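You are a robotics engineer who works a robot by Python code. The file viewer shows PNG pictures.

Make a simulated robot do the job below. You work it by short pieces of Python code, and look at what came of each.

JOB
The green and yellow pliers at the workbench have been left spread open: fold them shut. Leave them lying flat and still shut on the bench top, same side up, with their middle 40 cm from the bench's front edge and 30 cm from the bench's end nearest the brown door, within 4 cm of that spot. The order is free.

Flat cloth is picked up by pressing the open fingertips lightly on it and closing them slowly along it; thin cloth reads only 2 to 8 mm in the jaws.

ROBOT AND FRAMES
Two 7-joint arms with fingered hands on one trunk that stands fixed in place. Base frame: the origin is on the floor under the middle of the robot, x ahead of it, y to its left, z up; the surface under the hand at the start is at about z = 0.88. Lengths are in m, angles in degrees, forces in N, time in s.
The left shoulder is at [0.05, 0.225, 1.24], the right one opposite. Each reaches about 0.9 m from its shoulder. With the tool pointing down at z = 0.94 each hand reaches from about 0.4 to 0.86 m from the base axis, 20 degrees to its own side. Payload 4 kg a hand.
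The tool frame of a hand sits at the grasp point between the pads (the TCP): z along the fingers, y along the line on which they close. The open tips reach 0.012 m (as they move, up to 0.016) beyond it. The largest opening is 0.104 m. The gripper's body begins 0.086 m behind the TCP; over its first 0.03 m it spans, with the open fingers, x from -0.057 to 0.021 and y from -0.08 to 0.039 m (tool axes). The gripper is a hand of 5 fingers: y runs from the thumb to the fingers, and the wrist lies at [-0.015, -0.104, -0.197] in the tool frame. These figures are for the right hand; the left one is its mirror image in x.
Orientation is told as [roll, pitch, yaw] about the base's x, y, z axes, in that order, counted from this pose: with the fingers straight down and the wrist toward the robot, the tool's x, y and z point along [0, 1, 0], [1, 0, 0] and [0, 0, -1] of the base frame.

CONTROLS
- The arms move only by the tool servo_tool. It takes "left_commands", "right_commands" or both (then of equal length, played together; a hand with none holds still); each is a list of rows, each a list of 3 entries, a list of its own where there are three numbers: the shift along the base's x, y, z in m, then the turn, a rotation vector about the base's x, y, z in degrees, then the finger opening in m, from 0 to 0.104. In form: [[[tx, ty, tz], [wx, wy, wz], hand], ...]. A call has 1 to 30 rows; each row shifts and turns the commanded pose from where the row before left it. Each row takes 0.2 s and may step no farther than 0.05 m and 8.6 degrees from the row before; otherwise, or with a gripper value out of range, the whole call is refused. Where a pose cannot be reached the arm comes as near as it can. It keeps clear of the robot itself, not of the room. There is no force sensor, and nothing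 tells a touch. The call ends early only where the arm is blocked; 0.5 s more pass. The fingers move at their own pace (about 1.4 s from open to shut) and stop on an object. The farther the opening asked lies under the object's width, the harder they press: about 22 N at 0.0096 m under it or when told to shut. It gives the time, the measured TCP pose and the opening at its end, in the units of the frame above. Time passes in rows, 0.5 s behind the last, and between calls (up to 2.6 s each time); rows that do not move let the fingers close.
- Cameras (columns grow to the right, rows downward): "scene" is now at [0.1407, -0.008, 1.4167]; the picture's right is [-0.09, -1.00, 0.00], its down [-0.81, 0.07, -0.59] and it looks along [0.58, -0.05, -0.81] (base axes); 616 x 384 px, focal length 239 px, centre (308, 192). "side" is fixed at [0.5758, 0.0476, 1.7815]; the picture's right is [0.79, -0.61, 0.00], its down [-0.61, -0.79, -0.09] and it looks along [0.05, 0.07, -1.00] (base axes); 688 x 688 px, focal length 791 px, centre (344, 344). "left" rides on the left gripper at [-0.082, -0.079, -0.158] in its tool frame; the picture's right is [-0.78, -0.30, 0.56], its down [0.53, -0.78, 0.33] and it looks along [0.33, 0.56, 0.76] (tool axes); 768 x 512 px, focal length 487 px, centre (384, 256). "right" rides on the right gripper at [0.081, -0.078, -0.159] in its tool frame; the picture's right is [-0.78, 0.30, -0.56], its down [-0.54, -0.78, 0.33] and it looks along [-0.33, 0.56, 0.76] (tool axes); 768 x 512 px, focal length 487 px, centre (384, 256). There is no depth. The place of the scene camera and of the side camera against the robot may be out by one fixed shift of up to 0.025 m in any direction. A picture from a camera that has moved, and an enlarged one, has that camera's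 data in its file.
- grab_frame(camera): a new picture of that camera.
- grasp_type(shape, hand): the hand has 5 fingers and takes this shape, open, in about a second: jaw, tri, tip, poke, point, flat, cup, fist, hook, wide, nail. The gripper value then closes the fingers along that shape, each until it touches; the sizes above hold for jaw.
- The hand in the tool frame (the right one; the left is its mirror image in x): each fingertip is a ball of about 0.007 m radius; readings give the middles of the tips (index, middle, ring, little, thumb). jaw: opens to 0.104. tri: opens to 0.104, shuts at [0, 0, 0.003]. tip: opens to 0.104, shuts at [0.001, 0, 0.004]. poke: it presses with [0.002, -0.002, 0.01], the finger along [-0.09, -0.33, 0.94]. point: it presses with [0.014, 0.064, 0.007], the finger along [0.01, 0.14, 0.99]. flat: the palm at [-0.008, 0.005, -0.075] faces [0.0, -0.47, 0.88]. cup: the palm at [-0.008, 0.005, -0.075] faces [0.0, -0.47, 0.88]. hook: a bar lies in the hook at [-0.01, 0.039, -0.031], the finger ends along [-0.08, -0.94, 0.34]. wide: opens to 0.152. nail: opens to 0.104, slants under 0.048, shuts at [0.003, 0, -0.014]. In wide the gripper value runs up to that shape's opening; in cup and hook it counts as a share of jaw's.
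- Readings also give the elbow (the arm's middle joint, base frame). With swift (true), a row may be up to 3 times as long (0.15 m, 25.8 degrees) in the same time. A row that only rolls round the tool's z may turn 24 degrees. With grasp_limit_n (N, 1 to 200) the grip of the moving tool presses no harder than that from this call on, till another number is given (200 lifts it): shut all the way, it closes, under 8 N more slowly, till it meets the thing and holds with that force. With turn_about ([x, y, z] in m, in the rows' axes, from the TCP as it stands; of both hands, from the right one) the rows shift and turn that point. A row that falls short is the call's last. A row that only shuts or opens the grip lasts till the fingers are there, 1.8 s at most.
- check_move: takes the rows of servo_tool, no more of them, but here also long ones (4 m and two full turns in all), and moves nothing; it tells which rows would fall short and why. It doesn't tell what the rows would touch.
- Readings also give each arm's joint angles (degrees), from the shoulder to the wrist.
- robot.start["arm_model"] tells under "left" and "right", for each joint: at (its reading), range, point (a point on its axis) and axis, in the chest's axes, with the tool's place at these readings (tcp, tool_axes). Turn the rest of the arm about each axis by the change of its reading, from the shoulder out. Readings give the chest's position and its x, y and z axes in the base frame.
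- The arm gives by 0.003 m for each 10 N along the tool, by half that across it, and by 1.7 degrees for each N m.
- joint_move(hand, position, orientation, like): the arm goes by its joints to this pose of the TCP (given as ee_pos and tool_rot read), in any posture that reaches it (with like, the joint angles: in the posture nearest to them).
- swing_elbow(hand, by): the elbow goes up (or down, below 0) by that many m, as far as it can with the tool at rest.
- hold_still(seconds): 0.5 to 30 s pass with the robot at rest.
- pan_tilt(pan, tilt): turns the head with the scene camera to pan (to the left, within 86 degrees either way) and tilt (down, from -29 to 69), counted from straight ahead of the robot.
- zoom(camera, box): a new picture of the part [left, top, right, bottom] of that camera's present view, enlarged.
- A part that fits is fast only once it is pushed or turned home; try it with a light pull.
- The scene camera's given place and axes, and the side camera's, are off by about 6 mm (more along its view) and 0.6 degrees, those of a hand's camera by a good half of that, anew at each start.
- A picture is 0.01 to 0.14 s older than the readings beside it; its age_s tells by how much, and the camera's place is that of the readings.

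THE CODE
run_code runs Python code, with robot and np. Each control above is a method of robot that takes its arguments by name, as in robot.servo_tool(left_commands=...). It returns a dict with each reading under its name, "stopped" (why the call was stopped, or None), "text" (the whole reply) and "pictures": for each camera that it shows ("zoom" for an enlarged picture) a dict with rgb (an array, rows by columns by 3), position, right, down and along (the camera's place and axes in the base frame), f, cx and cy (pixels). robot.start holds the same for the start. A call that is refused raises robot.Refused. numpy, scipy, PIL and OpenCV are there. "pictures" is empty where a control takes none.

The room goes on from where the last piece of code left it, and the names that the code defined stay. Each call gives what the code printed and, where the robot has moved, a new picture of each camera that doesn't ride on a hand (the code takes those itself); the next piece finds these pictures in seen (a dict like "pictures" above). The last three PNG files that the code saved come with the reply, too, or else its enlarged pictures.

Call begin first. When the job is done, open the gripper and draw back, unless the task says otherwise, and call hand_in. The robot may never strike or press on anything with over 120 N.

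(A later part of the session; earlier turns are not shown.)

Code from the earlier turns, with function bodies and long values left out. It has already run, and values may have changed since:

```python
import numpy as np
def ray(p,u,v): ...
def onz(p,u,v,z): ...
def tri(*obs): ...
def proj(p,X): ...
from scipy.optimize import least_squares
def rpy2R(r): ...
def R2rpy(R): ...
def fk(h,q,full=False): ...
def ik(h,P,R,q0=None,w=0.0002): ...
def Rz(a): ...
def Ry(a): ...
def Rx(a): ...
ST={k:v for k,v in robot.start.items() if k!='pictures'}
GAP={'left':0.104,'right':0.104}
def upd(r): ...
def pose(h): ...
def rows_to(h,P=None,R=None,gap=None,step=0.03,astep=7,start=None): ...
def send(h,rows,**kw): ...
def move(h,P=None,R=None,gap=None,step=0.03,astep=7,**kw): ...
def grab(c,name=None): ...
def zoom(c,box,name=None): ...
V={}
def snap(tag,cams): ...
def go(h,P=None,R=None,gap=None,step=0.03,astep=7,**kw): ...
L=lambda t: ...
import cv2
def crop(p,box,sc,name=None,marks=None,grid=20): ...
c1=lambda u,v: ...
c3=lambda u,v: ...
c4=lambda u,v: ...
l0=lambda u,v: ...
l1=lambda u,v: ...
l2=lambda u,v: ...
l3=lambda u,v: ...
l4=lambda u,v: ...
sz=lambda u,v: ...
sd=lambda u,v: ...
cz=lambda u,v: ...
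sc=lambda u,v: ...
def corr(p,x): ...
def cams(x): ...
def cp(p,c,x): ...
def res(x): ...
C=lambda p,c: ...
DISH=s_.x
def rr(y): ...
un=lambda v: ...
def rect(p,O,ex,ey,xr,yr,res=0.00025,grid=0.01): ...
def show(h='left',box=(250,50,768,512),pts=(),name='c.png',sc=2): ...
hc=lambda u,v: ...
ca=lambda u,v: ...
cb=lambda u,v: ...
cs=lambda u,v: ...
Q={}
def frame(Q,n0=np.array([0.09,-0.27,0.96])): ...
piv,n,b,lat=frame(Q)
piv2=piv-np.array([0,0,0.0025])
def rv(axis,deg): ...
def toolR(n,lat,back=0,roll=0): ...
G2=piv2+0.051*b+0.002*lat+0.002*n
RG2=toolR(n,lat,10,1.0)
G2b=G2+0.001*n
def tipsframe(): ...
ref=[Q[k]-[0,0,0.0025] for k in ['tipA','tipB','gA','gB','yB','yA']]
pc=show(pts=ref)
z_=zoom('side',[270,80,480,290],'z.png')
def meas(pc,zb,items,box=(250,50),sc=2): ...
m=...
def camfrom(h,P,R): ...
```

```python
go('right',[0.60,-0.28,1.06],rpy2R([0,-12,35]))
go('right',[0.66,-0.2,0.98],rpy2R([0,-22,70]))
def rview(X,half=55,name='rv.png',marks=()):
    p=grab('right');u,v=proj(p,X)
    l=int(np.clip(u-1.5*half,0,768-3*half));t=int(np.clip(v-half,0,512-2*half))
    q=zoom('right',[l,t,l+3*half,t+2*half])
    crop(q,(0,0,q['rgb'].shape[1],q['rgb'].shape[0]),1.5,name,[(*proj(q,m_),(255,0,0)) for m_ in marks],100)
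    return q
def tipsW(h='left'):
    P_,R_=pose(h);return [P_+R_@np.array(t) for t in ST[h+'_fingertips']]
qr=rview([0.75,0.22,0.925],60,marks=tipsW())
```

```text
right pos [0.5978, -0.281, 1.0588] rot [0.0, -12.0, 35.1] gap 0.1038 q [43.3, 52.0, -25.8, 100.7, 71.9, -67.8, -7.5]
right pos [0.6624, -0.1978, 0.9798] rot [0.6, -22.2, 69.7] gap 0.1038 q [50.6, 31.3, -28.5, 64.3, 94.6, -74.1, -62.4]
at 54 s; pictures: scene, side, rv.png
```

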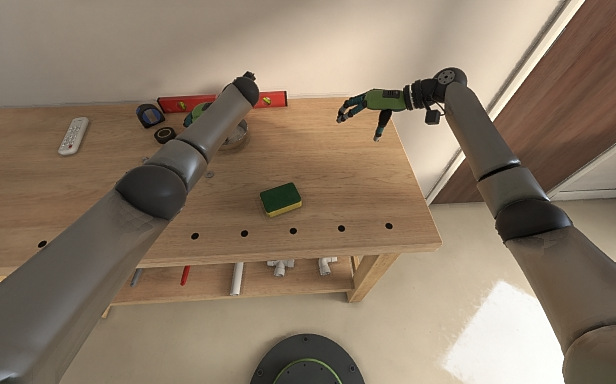

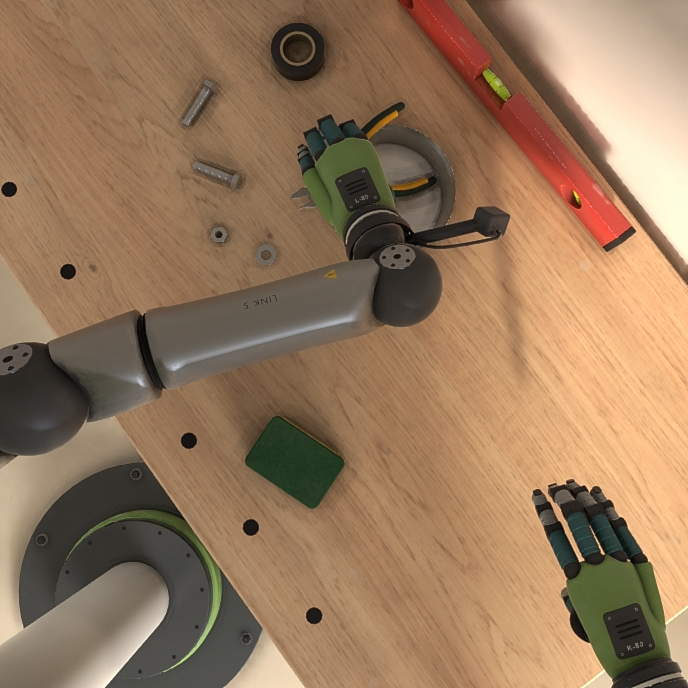

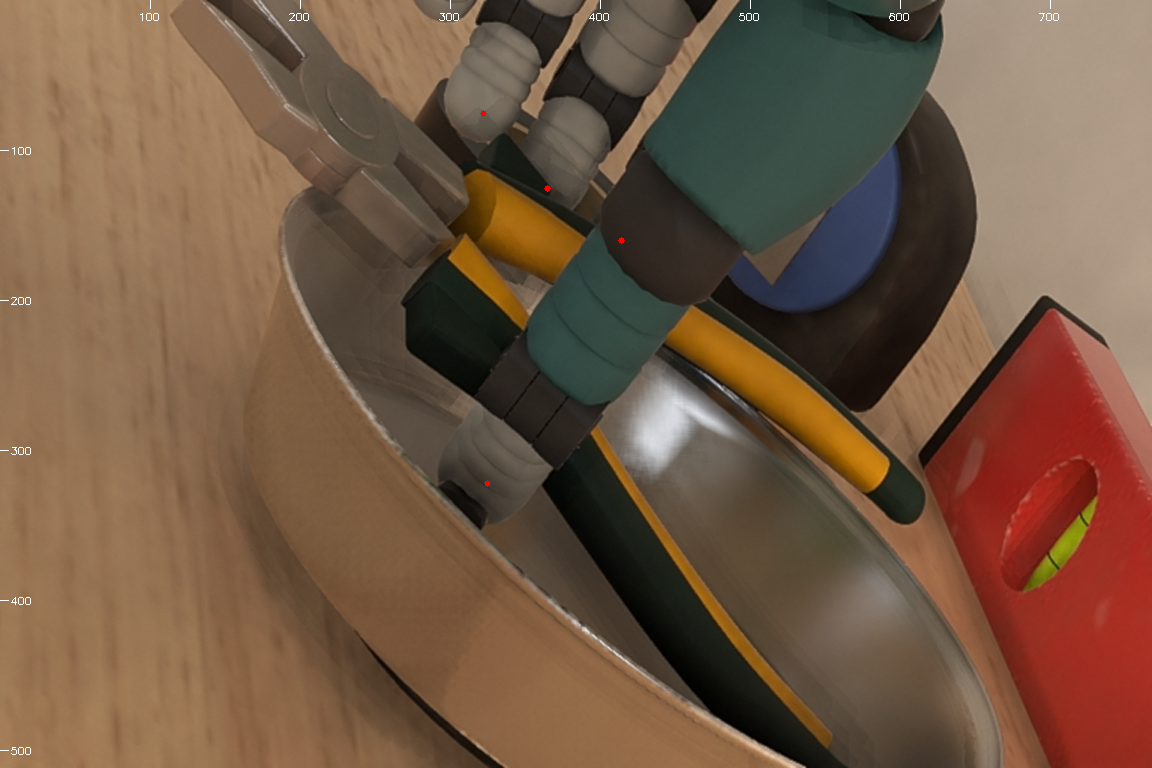

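```python
def upright(q,X,f,w,h):
    a=un(np.array(X)-q['position']);r_=un(np.cross(a,[0,0,1]));d_=np.cross(a,r_)
    uu,vv=np.meshgrid(np.arange(w)+0.5-w/2,np.arange(h)+0.5-h/2)
    W=a+uu[...,None]/f*r_+vv[...,None]/f*d_
    zz=W@q['along'];u=q['cx']+q['f']*(W@q['right'])/zz-0.5;v=q['cy']+q['f']*(W@q['down'])/zz-0.5
    im=cv2.remap(np.ascontiguousarray(q['rgb']),u.astype('f4'),v.astype('f4'),cv2.INTER_CUBIC)
    return dict(rgb=im,position=q['position'],right=r_,down=d_,along=a,f=f,cx=w/2,cy=h/2)
def rview(X,half=75,name='rv.png',marks=(),cam='right',w=1100,h=640):
    p=grab(cam);u,v=proj(p,X);H,W=p['rgb'].shape[:2];hw=int(half*W/H)
    l=int(np.clip(u-hw,0,W-2*hw));t=int(np.clip(v-half,0,H-2*half))
    q=zoom(cam,[l,t,l+2*hw,t+2*half])
    if cam!='right': q=C(q,cam)
    q=upright(q,X,5000*np.linalg.norm(np.array(X)-q['position']),w,h)
    crop(q,(0,0,w,h),1,name,[(*proj(q,m_),(255,0,0)) for m_ in marks],100)
    return q
rimpts=[np.array([DISH[0]+DISH[3]*np.cos(t),DISH[1]+DISH[3]*np.sin(t),DISH[2]]) for t in np.arange(0,6.28,0.5)]
qr=rview([0.755,0.22,0.925],80,marks=tipsW()+rimpts)
```

```text
at 54 s; pictures: rv.png
```

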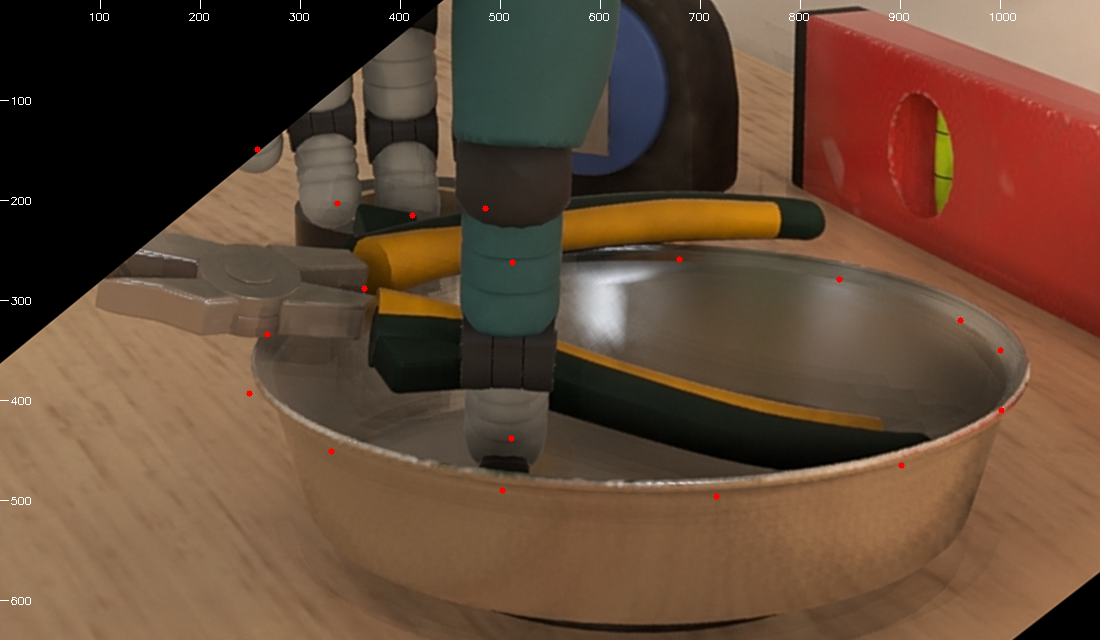

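```python
def stage(g1,dy,dyaw,dz=0.0,droll=0.0,nrows=2):
    P_,R_=pose('left');g0=GAP['left']
    rows=[]
    for i in range(nrows):
        w=(n*dyaw+un(np.cross(R_[:,1],n))*droll)/nrows
        rows.append([list(map(float,(R_[:,1]*dy+np.array([0,0,dz]))/nrows)),list(map(float,w)),float(g0+(g1-g0)*(i+1)/nrows)])
    send('left',rows);tipsframe()
stage(0.065,-0.0045,-2.5)
pc=show(pts=ref)
qr=rview([0.755,0.22,0.925],80,marks=tipsW())
z_=zoom('side',[270,80,480,290],'z.png')
```

```text
left pos [0.7451, 0.2306, 0.9248] rot [-1.1, -14.2, 72.6] gap 0.0638 q [65.3, 0.9, -48.0, 34.2, -8.2, -93.9, 94.9]
[0.0587 0.0384 0.0014]
[ 0.0421  0.0393 -0.0017]
[ 0.0254  0.038  -0.0004]
[0.0109 0.0355 0.0083]
[ 0.0498 -0.0384 -0.0006]
[[-0.0056, 0.0402, 0.0035], [0.0113, 0.0403, 0.0038], [0.0275, 0.0383, -0.0003], [0.0402, 0.0353, -0.0114], [0.0, -0.0369, 0.0032]]
at 55 s; pictures: scene, side, c.png, rv.png, z.png
```

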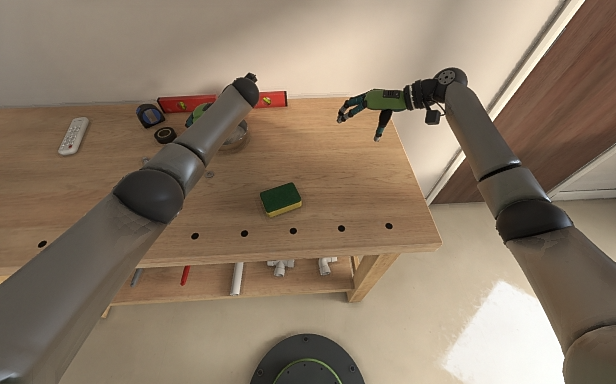

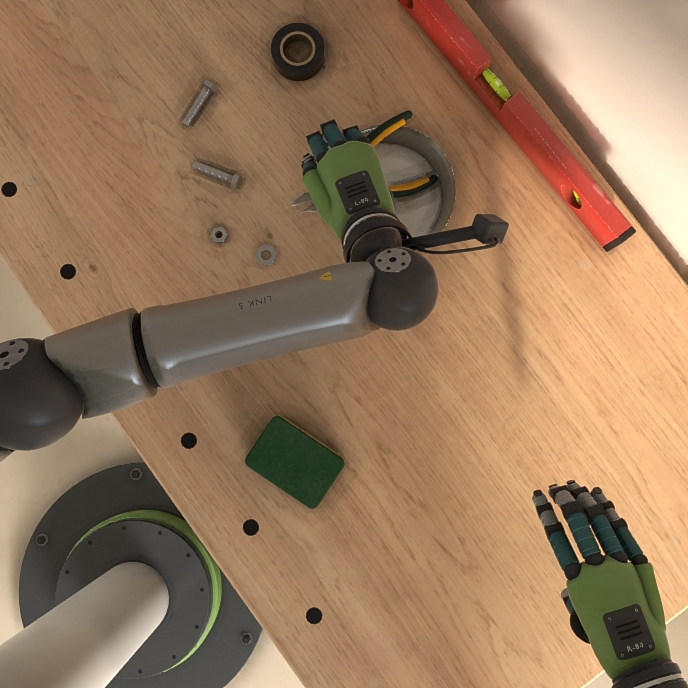

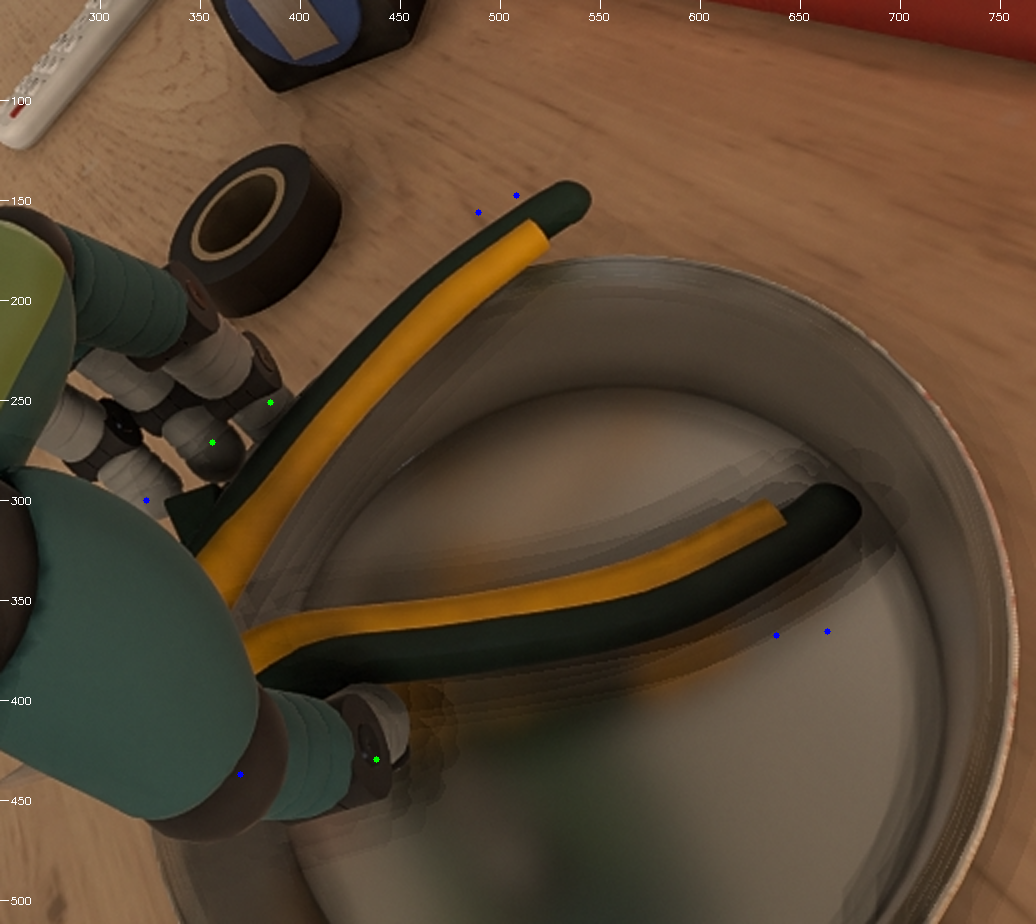

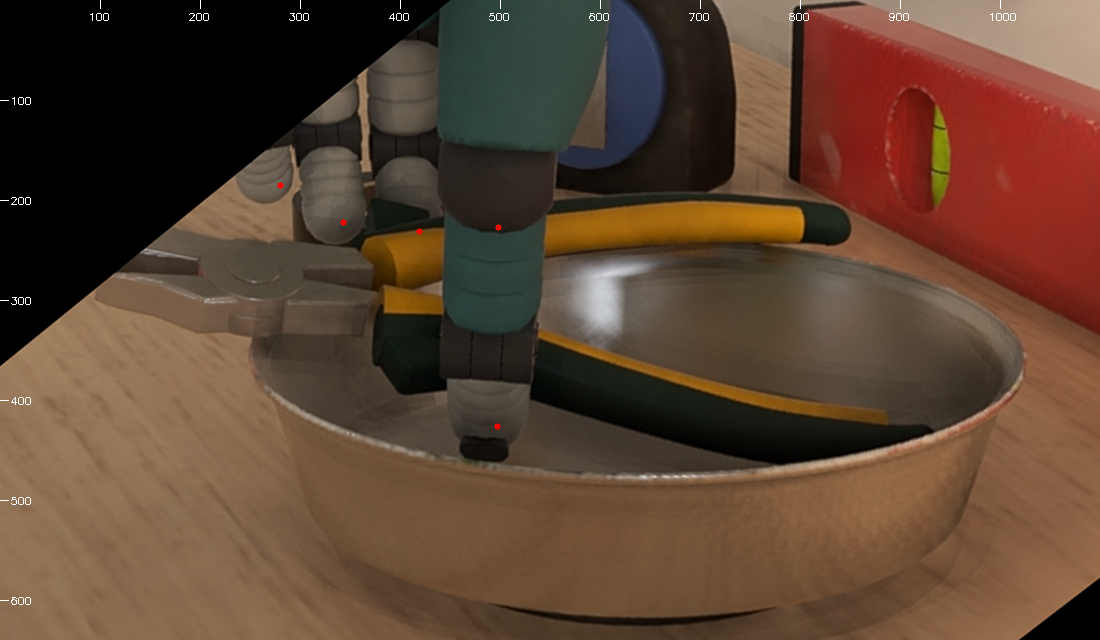

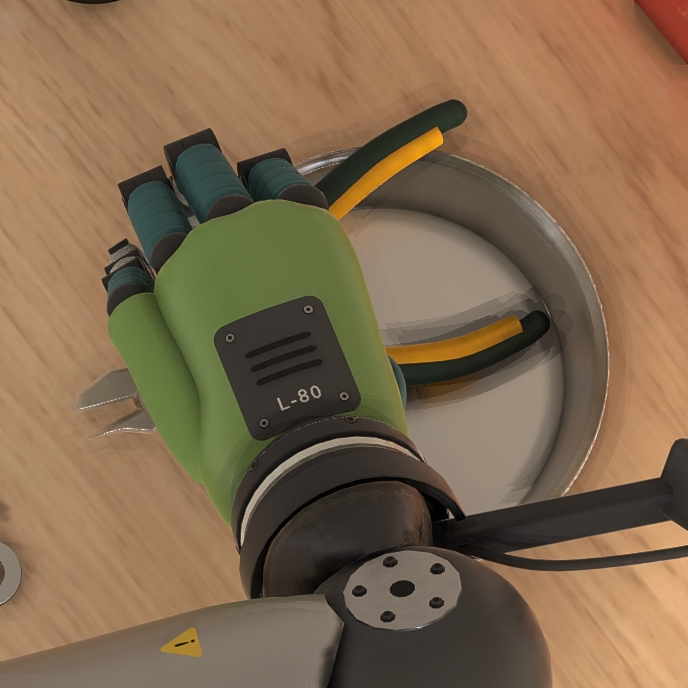

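```python
stage(0.056,-0.0055,-3.0)
pc=show(pts=[])
qr=rview([0.755,0.22,0.925],80,marks=tipsW())
z_=zoom('side',[270,80,480,290],'z.png')
```

```text
left pos [0.7415, 0.2292, 0.9222] rot [-0.5, -14.1, 69.9] gap 0.0494 q [64.1, 2.0, -48.3, 37.5, -8.2, -94.1, 93.1]
[ 0.0574  0.0265 -0.0015]
[ 0.0412  0.0369 -0.0039]
[ 0.0248  0.0316 -0.0031]
[0.0073 0.035  0.0057]
[ 0.0473 -0.029  -0.0017]
[[-0.006, 0.0315, 0.0041], [0.0113, 0.0403, 0.0038], [0.0268, 0.0336, 0.0002], [0.0428, 0.0357, -0.0114], [-0.0011, -0.0247, 0.0021]]
at 56 s; pictures: scene, side, c.png, rv.png, z.png
```

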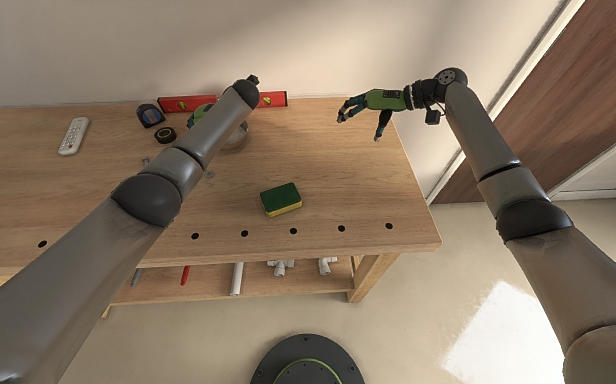

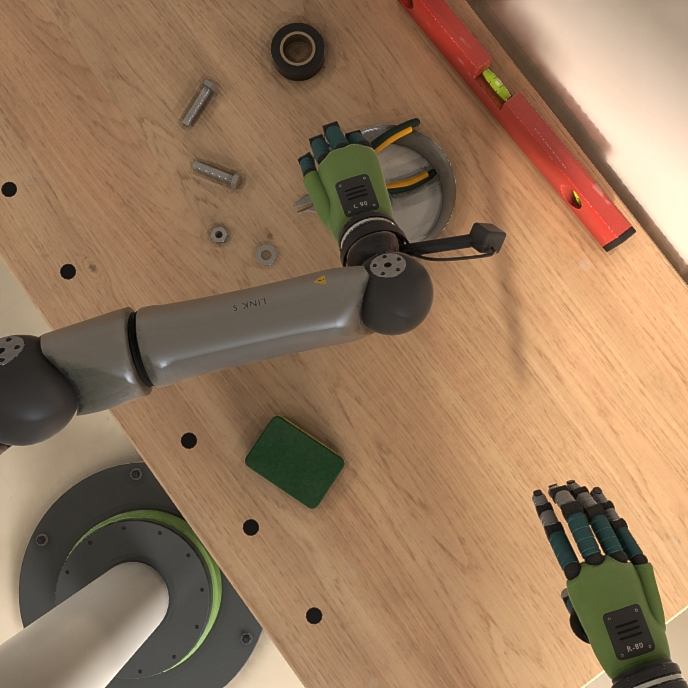

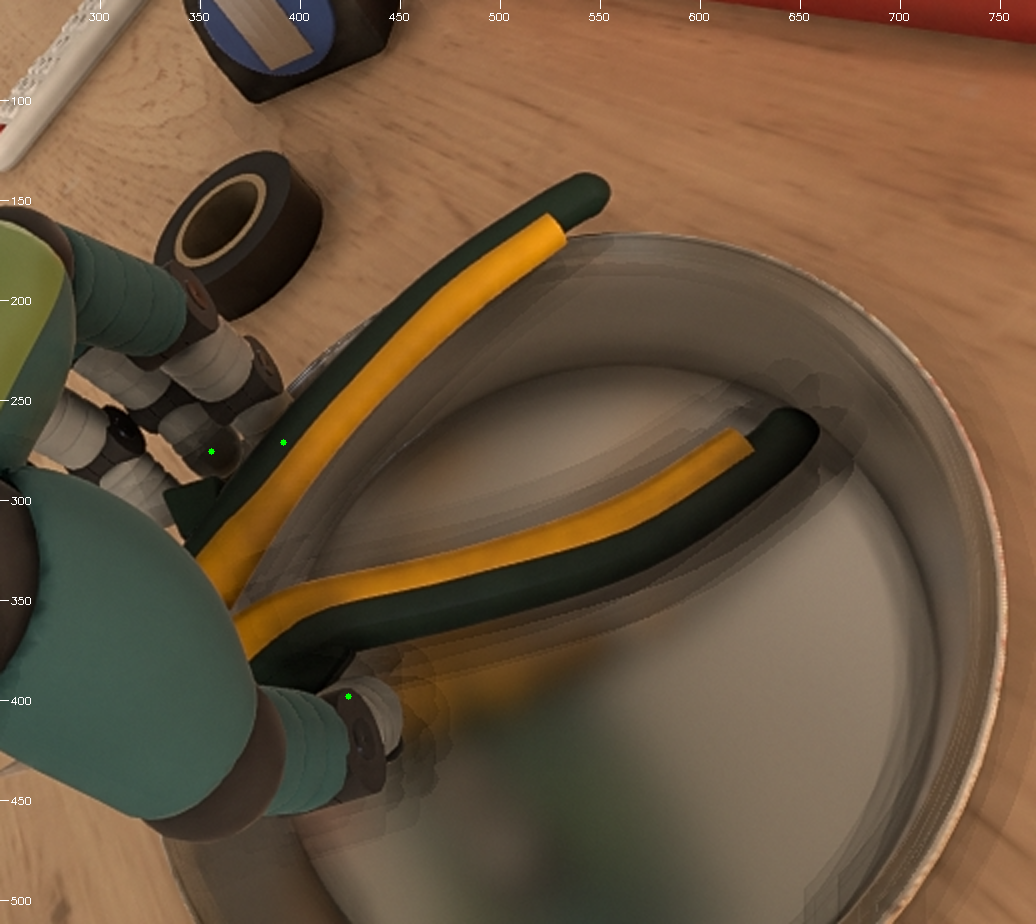

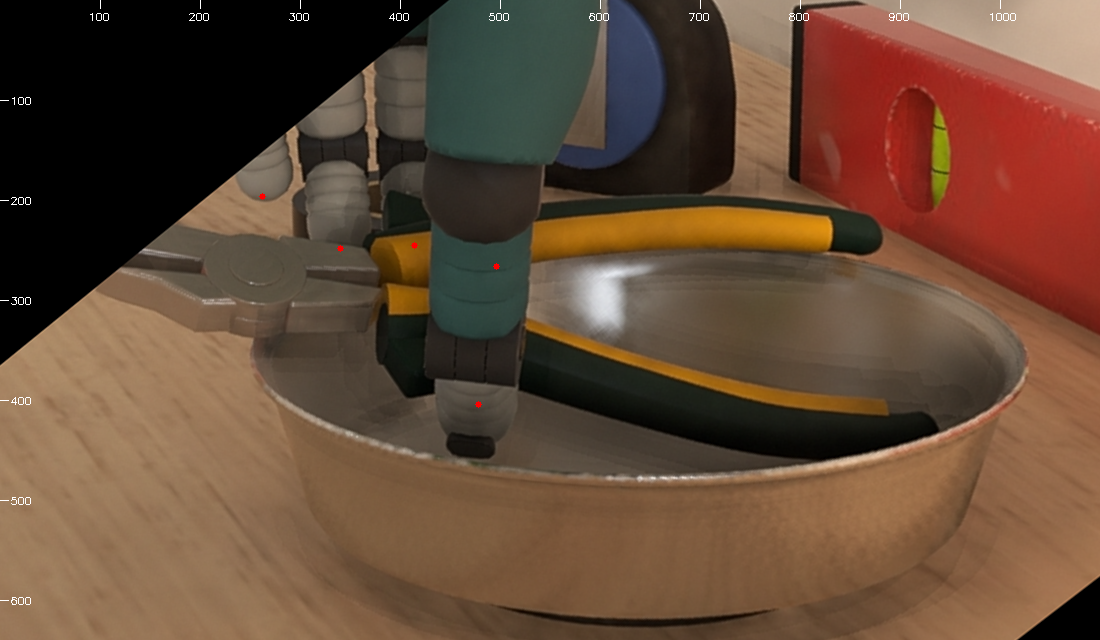

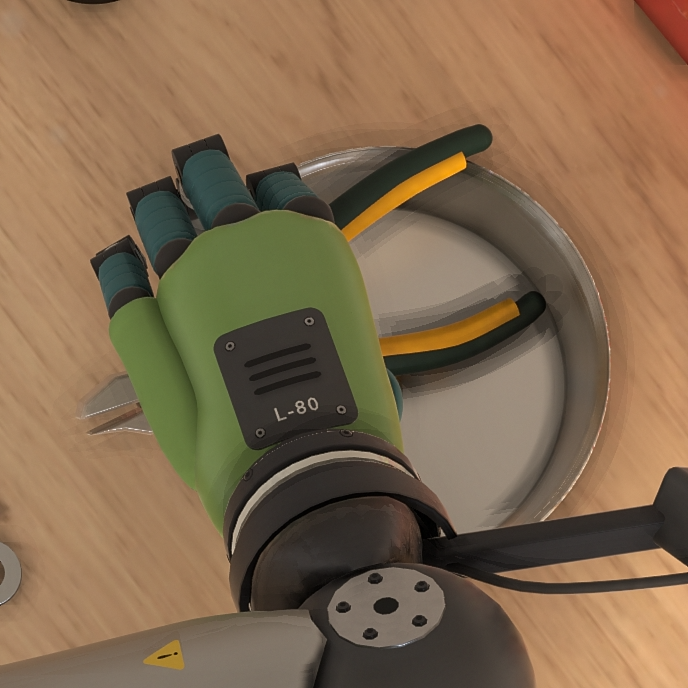

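```python
r=upd(robot.hold_still(seconds=0.5));print(ST['left_ee_pos'],ST['left_tool_rot'],ST['left_finger_gap'],ST['left_fingertips'])
zb=C(z_,'side')
tA=tri((qr,862+3,234+10),(zb,478,138),(pc,250+588/2,50+193/2));tB=tri((qr,917+3,431+10),(zb,530,305),(pc,250+790/2,50+434/2))
j1=tri((qr,108+3,262+10),(zb,79,416));j2=tri((qr,103+3,296+10),(zb,86,433))
print(tA,tB,j1,j2)
o,d=ray(qr,258+3,265+10)
f=lambda t:[np.linalg.norm(o+t[0]*d-tA[0])-0.1372,np.linalg.norm(o+t[0]*d-tB[0])-0.1356,np.linalg.norm(o+t[0]*d-(j1[0]+j2[0])/2)-0.03]
s_=least_squares(f,[0.56]);pv=o+s_.x[0]*d;print(pv,s_.fun)
Q3={'pivot':pv,'tipA':tA[0],'tipB':tB[0]}
piv3,n3,b3,lat3=frame(Q3,np.array([0.03,-0.4,0.91]))
for w in tipsW(): w=w-piv3;print(np.array([w@b3,w@lat3,w@n3]))
```

```text
[0.7418, 0.2297, 0.9237] [-0.6, -14.2, 69.6] 0.058 [[-0.006, 0.035, 0.0031], [0.0112, 0.0391, 0.0036], [0.0267, 0.0349, -0.0003], [0.0422, 0.0372, -0.0127], [0.0, -0.0373, 0.0027]]
(array([0.8364, 0.2423, 0.9254]), [0.00172857477789863, 0.002096821057274195, 0.0006157231118709816]) (array([0.8218, 0.1906, 0.8993]), [0.0018600126825487305, 0.0023351228179091183, 0.0007413313103335874]) (array([0.6708, 0.2472, 0.9369]), [0.0019083060799904167, 0.0019083060799904188]) (array([0.6691, 0.2427, 0.9315]), [0.0012493367322556582, 0.0012493367322559217])
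[0.6999 0.2356 0.9364] [-0.0001 -0.0005  0.0015]
piv [0.6998 0.2376 0.9318] n [ 0.0576 -0.4629  0.8846] b [ 0.9758 -0.161  -0.1478] lat [0.2108 0.8717 0.4424] tipdist 0.059744129419614725
[ 0.0551  0.0311 -0.0092]
[ 0.0391  0.0368 -0.0143]
[ 0.0227  0.0351 -0.0133]
[ 0.0055  0.0416 -0.0053]
[ 0.0385 -0.0384  0.0032]
at 56 s; pictures: scene, side
```

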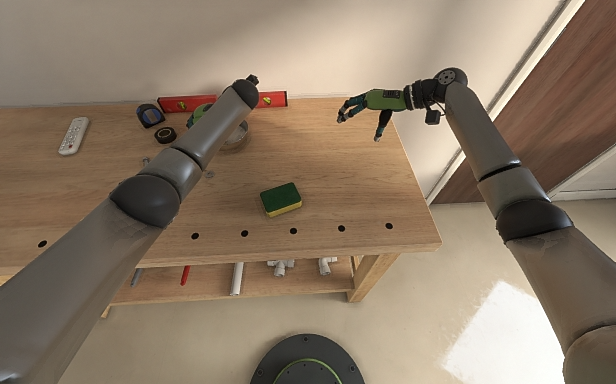

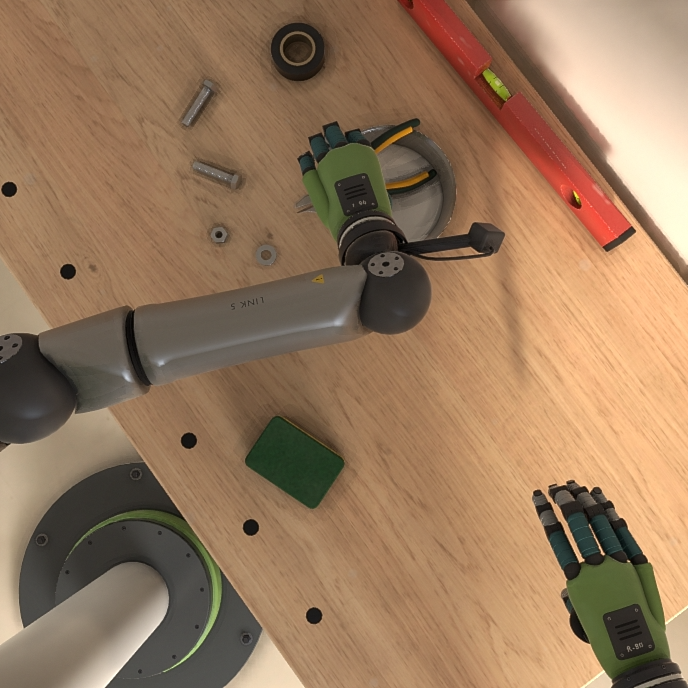

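```python
P_,R_=pose('left')
send('left',[[[0,0,0.002],[0,0,0],0.064],[[0,0,0.002],[0,0,0],0.072],[[0,0,0.003],[0,0,0],0.08]],grasp_limit_n=200)
P_,R_=pose('left')
go('left',P_+[0,0,0.02],R_,step=0.01)
Rn=rpy2R([0,0,62])
it=np.array(ST['left_fingertips'][0])
Pn=np.array([0.779,0.267,0.935])-Rn@it
go('left',Pn+[0,0,0.02],Rn,step=0.01,astep=4)
go('left',Pn,Rn,step=0.007)
print(tipsW())
pc=show(pts=[Q3['tipA'],Q3['tipB']])
qr=rview([0.755,0.22,0.925],80,marks=tipsW())
z_=zoom('side',[270,80,480,290],'z.png')
```

```text
left pos [0.7424, 0.2257, 0.9285] rot [-0.5, -13.9, 69.4] gap 0.0787 q [64.3, 2.2, -48.1, 38.5, -7.9, -94.7, 92.3]
left pos [0.7425, 0.226, 0.9498] rot [-0.5, -13.9, 69.4] gap 0.0796 q [65.8, 3.4, -50.0, 41.1, -5.3, -97.2, 91.7]
left pos [0.7523, 0.2285, 0.9588] rot [0.1, -0.1, 61.9] gap 0.0796 q [67.9, 6.2, -42.6, 41.0, 4.7, -92.8, 79.5]
left pos [0.7529, 0.2267, 0.9395] rot [-0.1, 0.3, 62.0] gap 0.0796 q [66.7, 5.8, -42.4, 39.8, 4.4, -90.8, 80.3]
[array([0.7801, 0.2658, 0.9345]), array([0.7648, 0.2737, 0.9355]), array([0.7512, 0.2813, 0.9391]), array([0.7369, 0.2864, 0.9526]), array([0.7302, 0.1839, 0.9367])]
[[-0.0057, 0.0473, 0.0048], [0.0116, 0.0471, 0.0037], [0.0271, 0.0474, 0.0001], [0.0421, 0.0451, -0.0134], [0.0, -0.0484, 0.0031]]
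at 61 s; pictures: scene, side, c.png, rv.png, z.png
```

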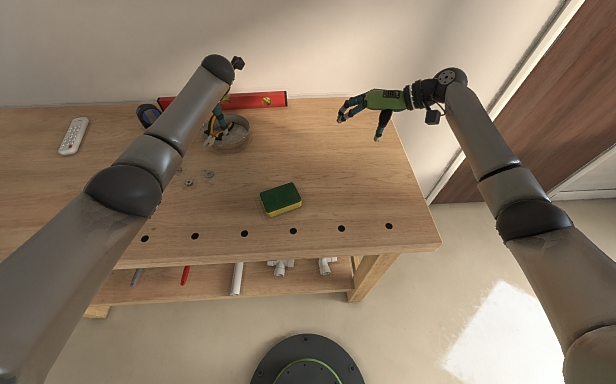

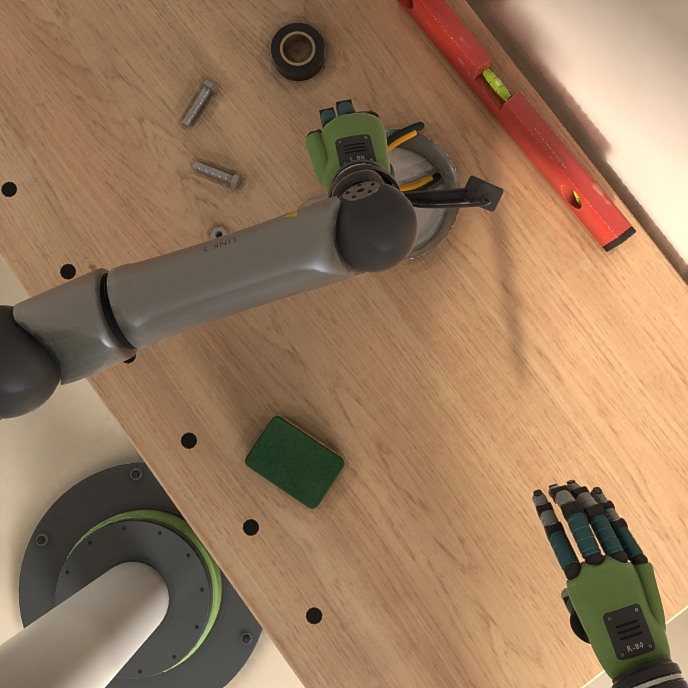

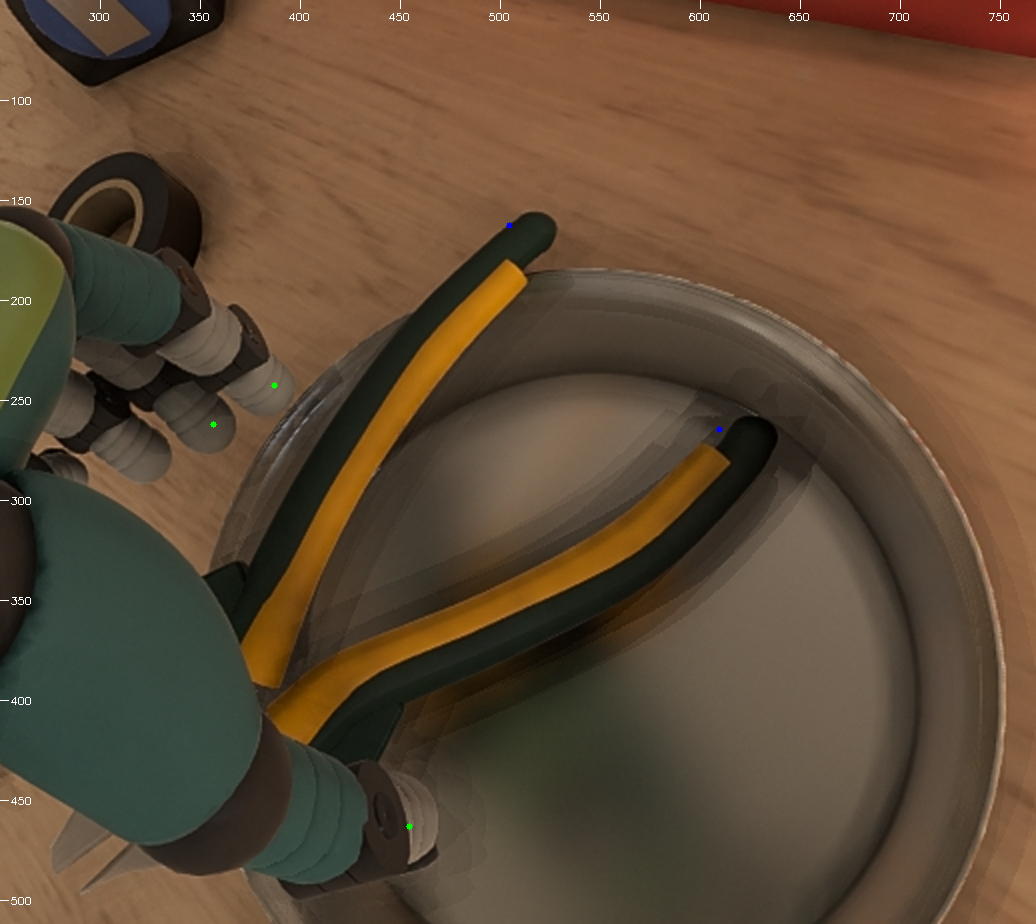

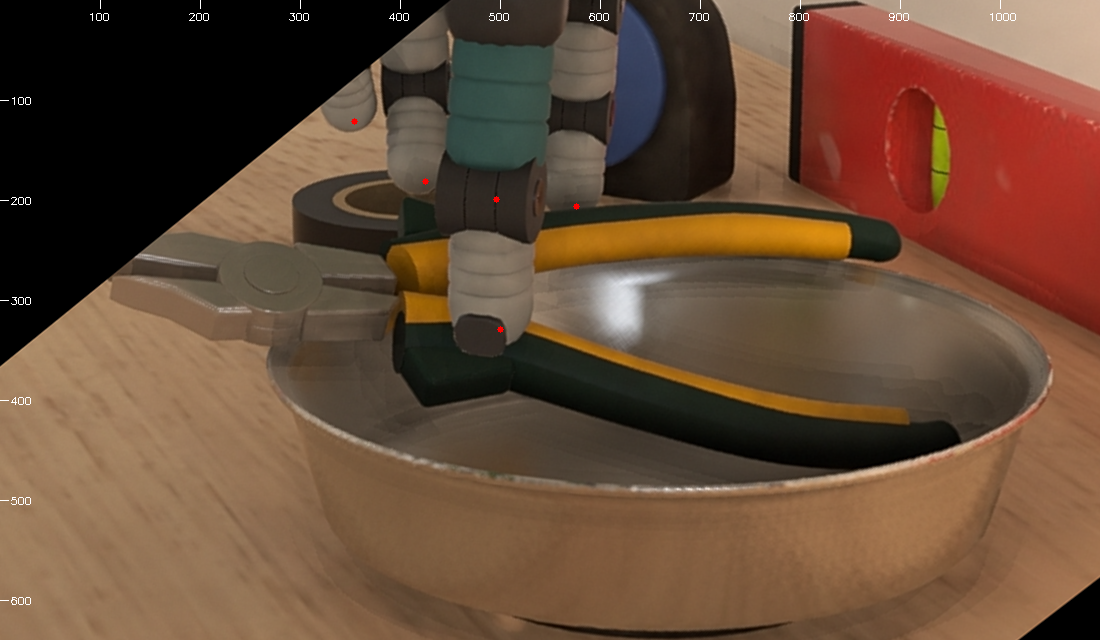

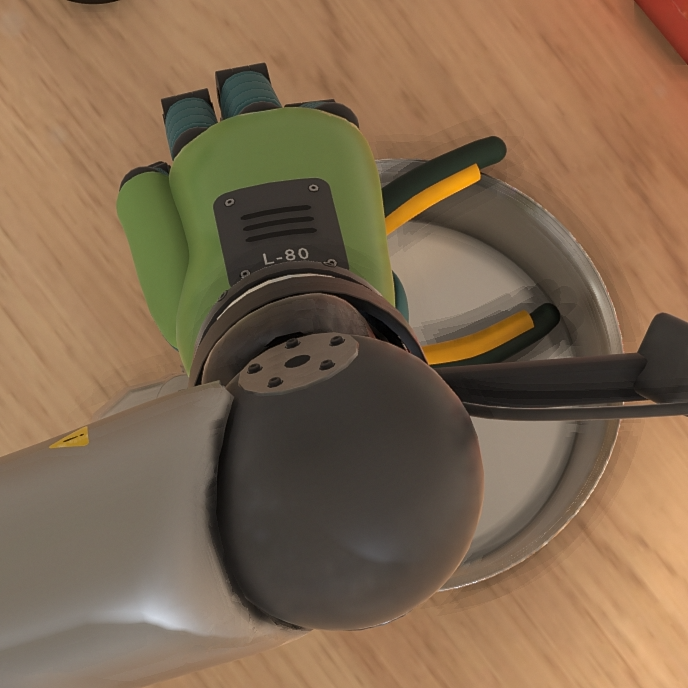

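```python
DISH[0]+=0.0012;DISH[1]-=0.006
dpush=un([-0.5,-0.866,0])
send('left',[[list(dpush*0.006+[0,0,0.0005]),[0,0,0],0.08]]*2+[[list(dpush*0.003),[0,0,0],0.08]]*3)
print(tipsW())
def look():
    global pc,qr,z_
    pc=show(pts=[])
    qr=rview([0.755,0.215,0.925],80,marks=tipsW())
    z_=zoom('side',[270,80,480,290],'z.png')
look()
```

```text
left pos [0.7421, 0.2086, 0.9423] rot [-0.1, 0.3, 62.0] gap 0.0798 q [65.1, 5.6, -42.6, 44.1, 3.8, -94.1, 81.7]
[array([0.7701, 0.2487, 0.9386]), array([0.754 , 0.2556, 0.9383]), array([0.7404, 0.2632, 0.9419]), array([0.7261, 0.2683, 0.9554]), array([0.7194, 0.1658, 0.9395])]
[[-0.0059, 0.0486, 0.0035], [0.0116, 0.0471, 0.0037], [0.0271, 0.0474, 0.0001], [0.0421, 0.0451, -0.0134], [0.0, -0.0484, 0.0031]]
at 62 s; pictures: scene, side, c.png, rv.png, z.png
```

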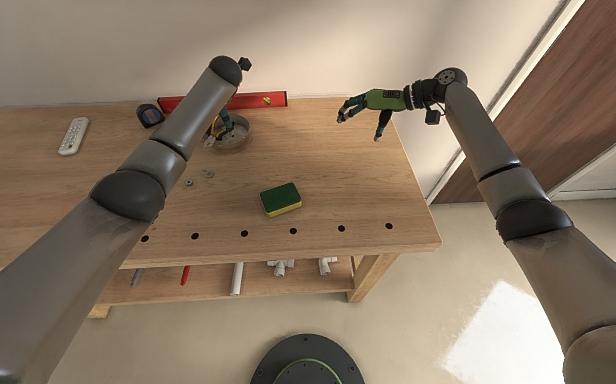

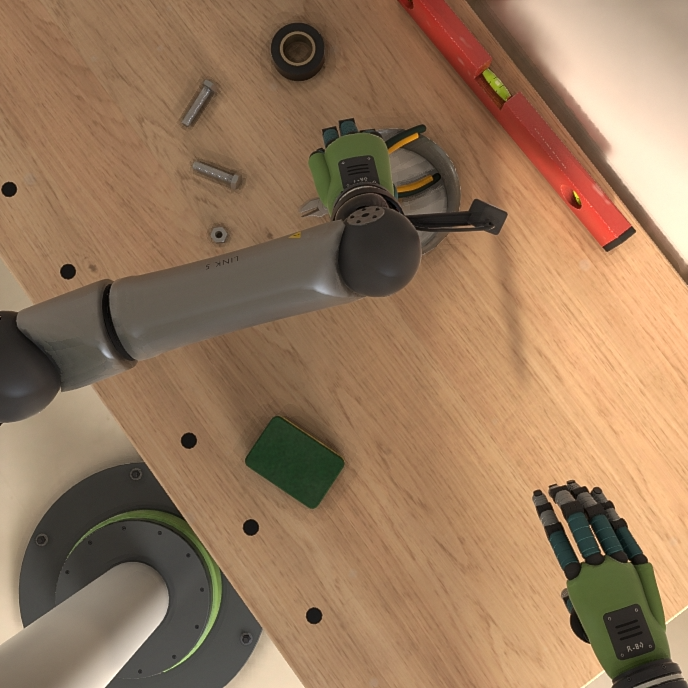

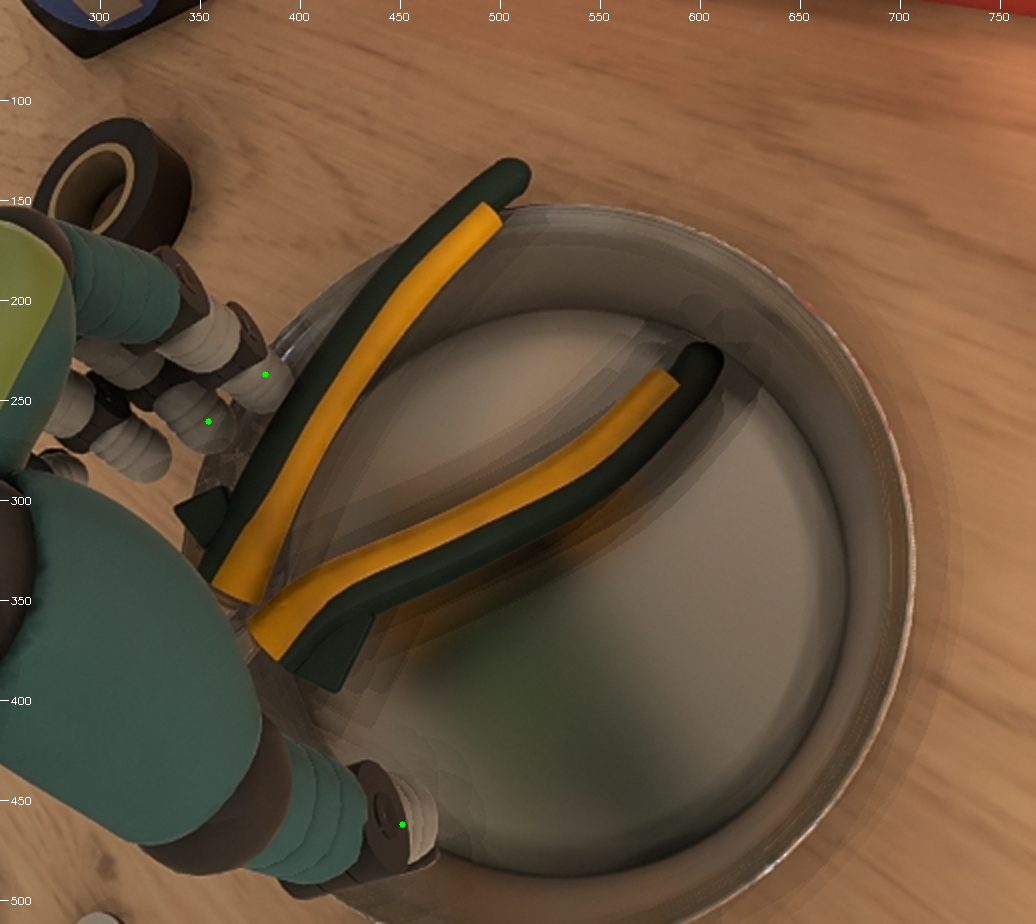

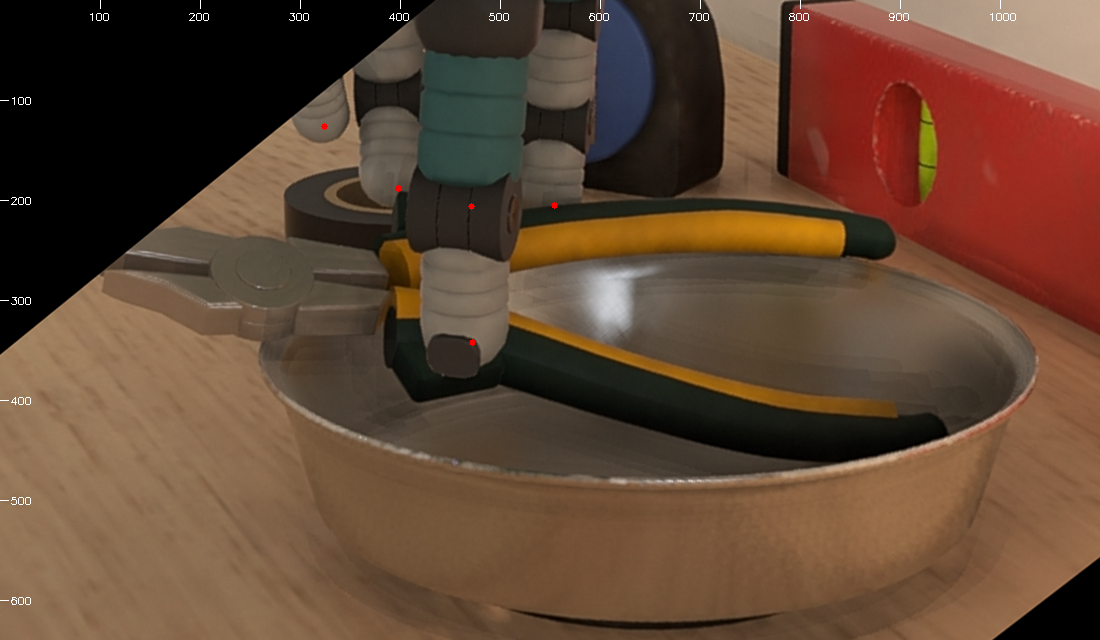

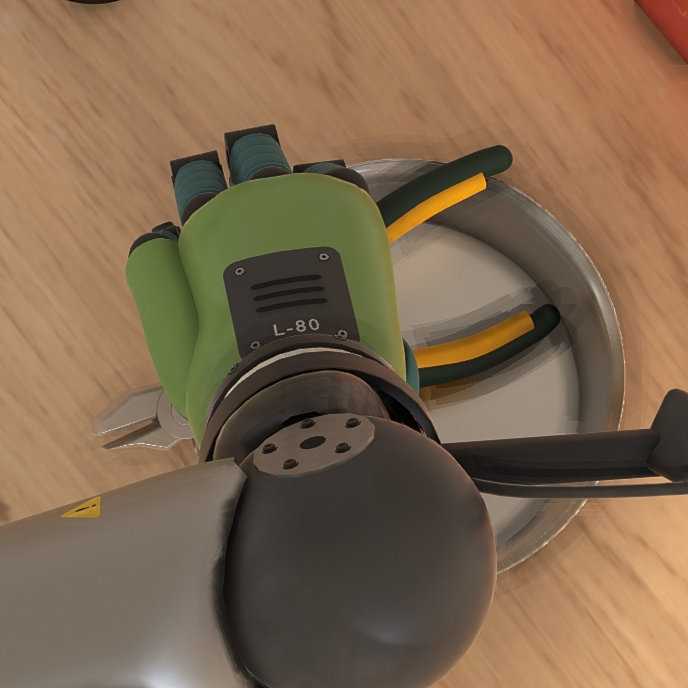

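```python
send('left',[[list(dpush*0.002+[0,0,-0.0006]),[0,0,0],0.08]]*4)
print(tipsW())
look()
```

```text
left pos [0.7375, 0.2026, 0.9398] rot [-0.1, 0.3, 62.0] gap 0.0785 q [64.2, 5.6, -42.7, 46.0, 3.5, -95.2, 82.4]
[array([0.7648, 0.2414, 0.9356]), array([0.7494, 0.2496, 0.9358]), array([0.7358, 0.2572, 0.9394]), array([0.7215, 0.2623, 0.9529]), array([0.7148, 0.1598, 0.937 ])]
[[-0.0059, 0.0471, 0.004], [0.0116, 0.0471, 0.0037], [0.0271, 0.0474, 0.0001], [0.0421, 0.0451, -0.0134], [0.0, -0.0484, 0.0031]]
at 63 s; pictures: scene, side, c.png, rv.png, z.png
```

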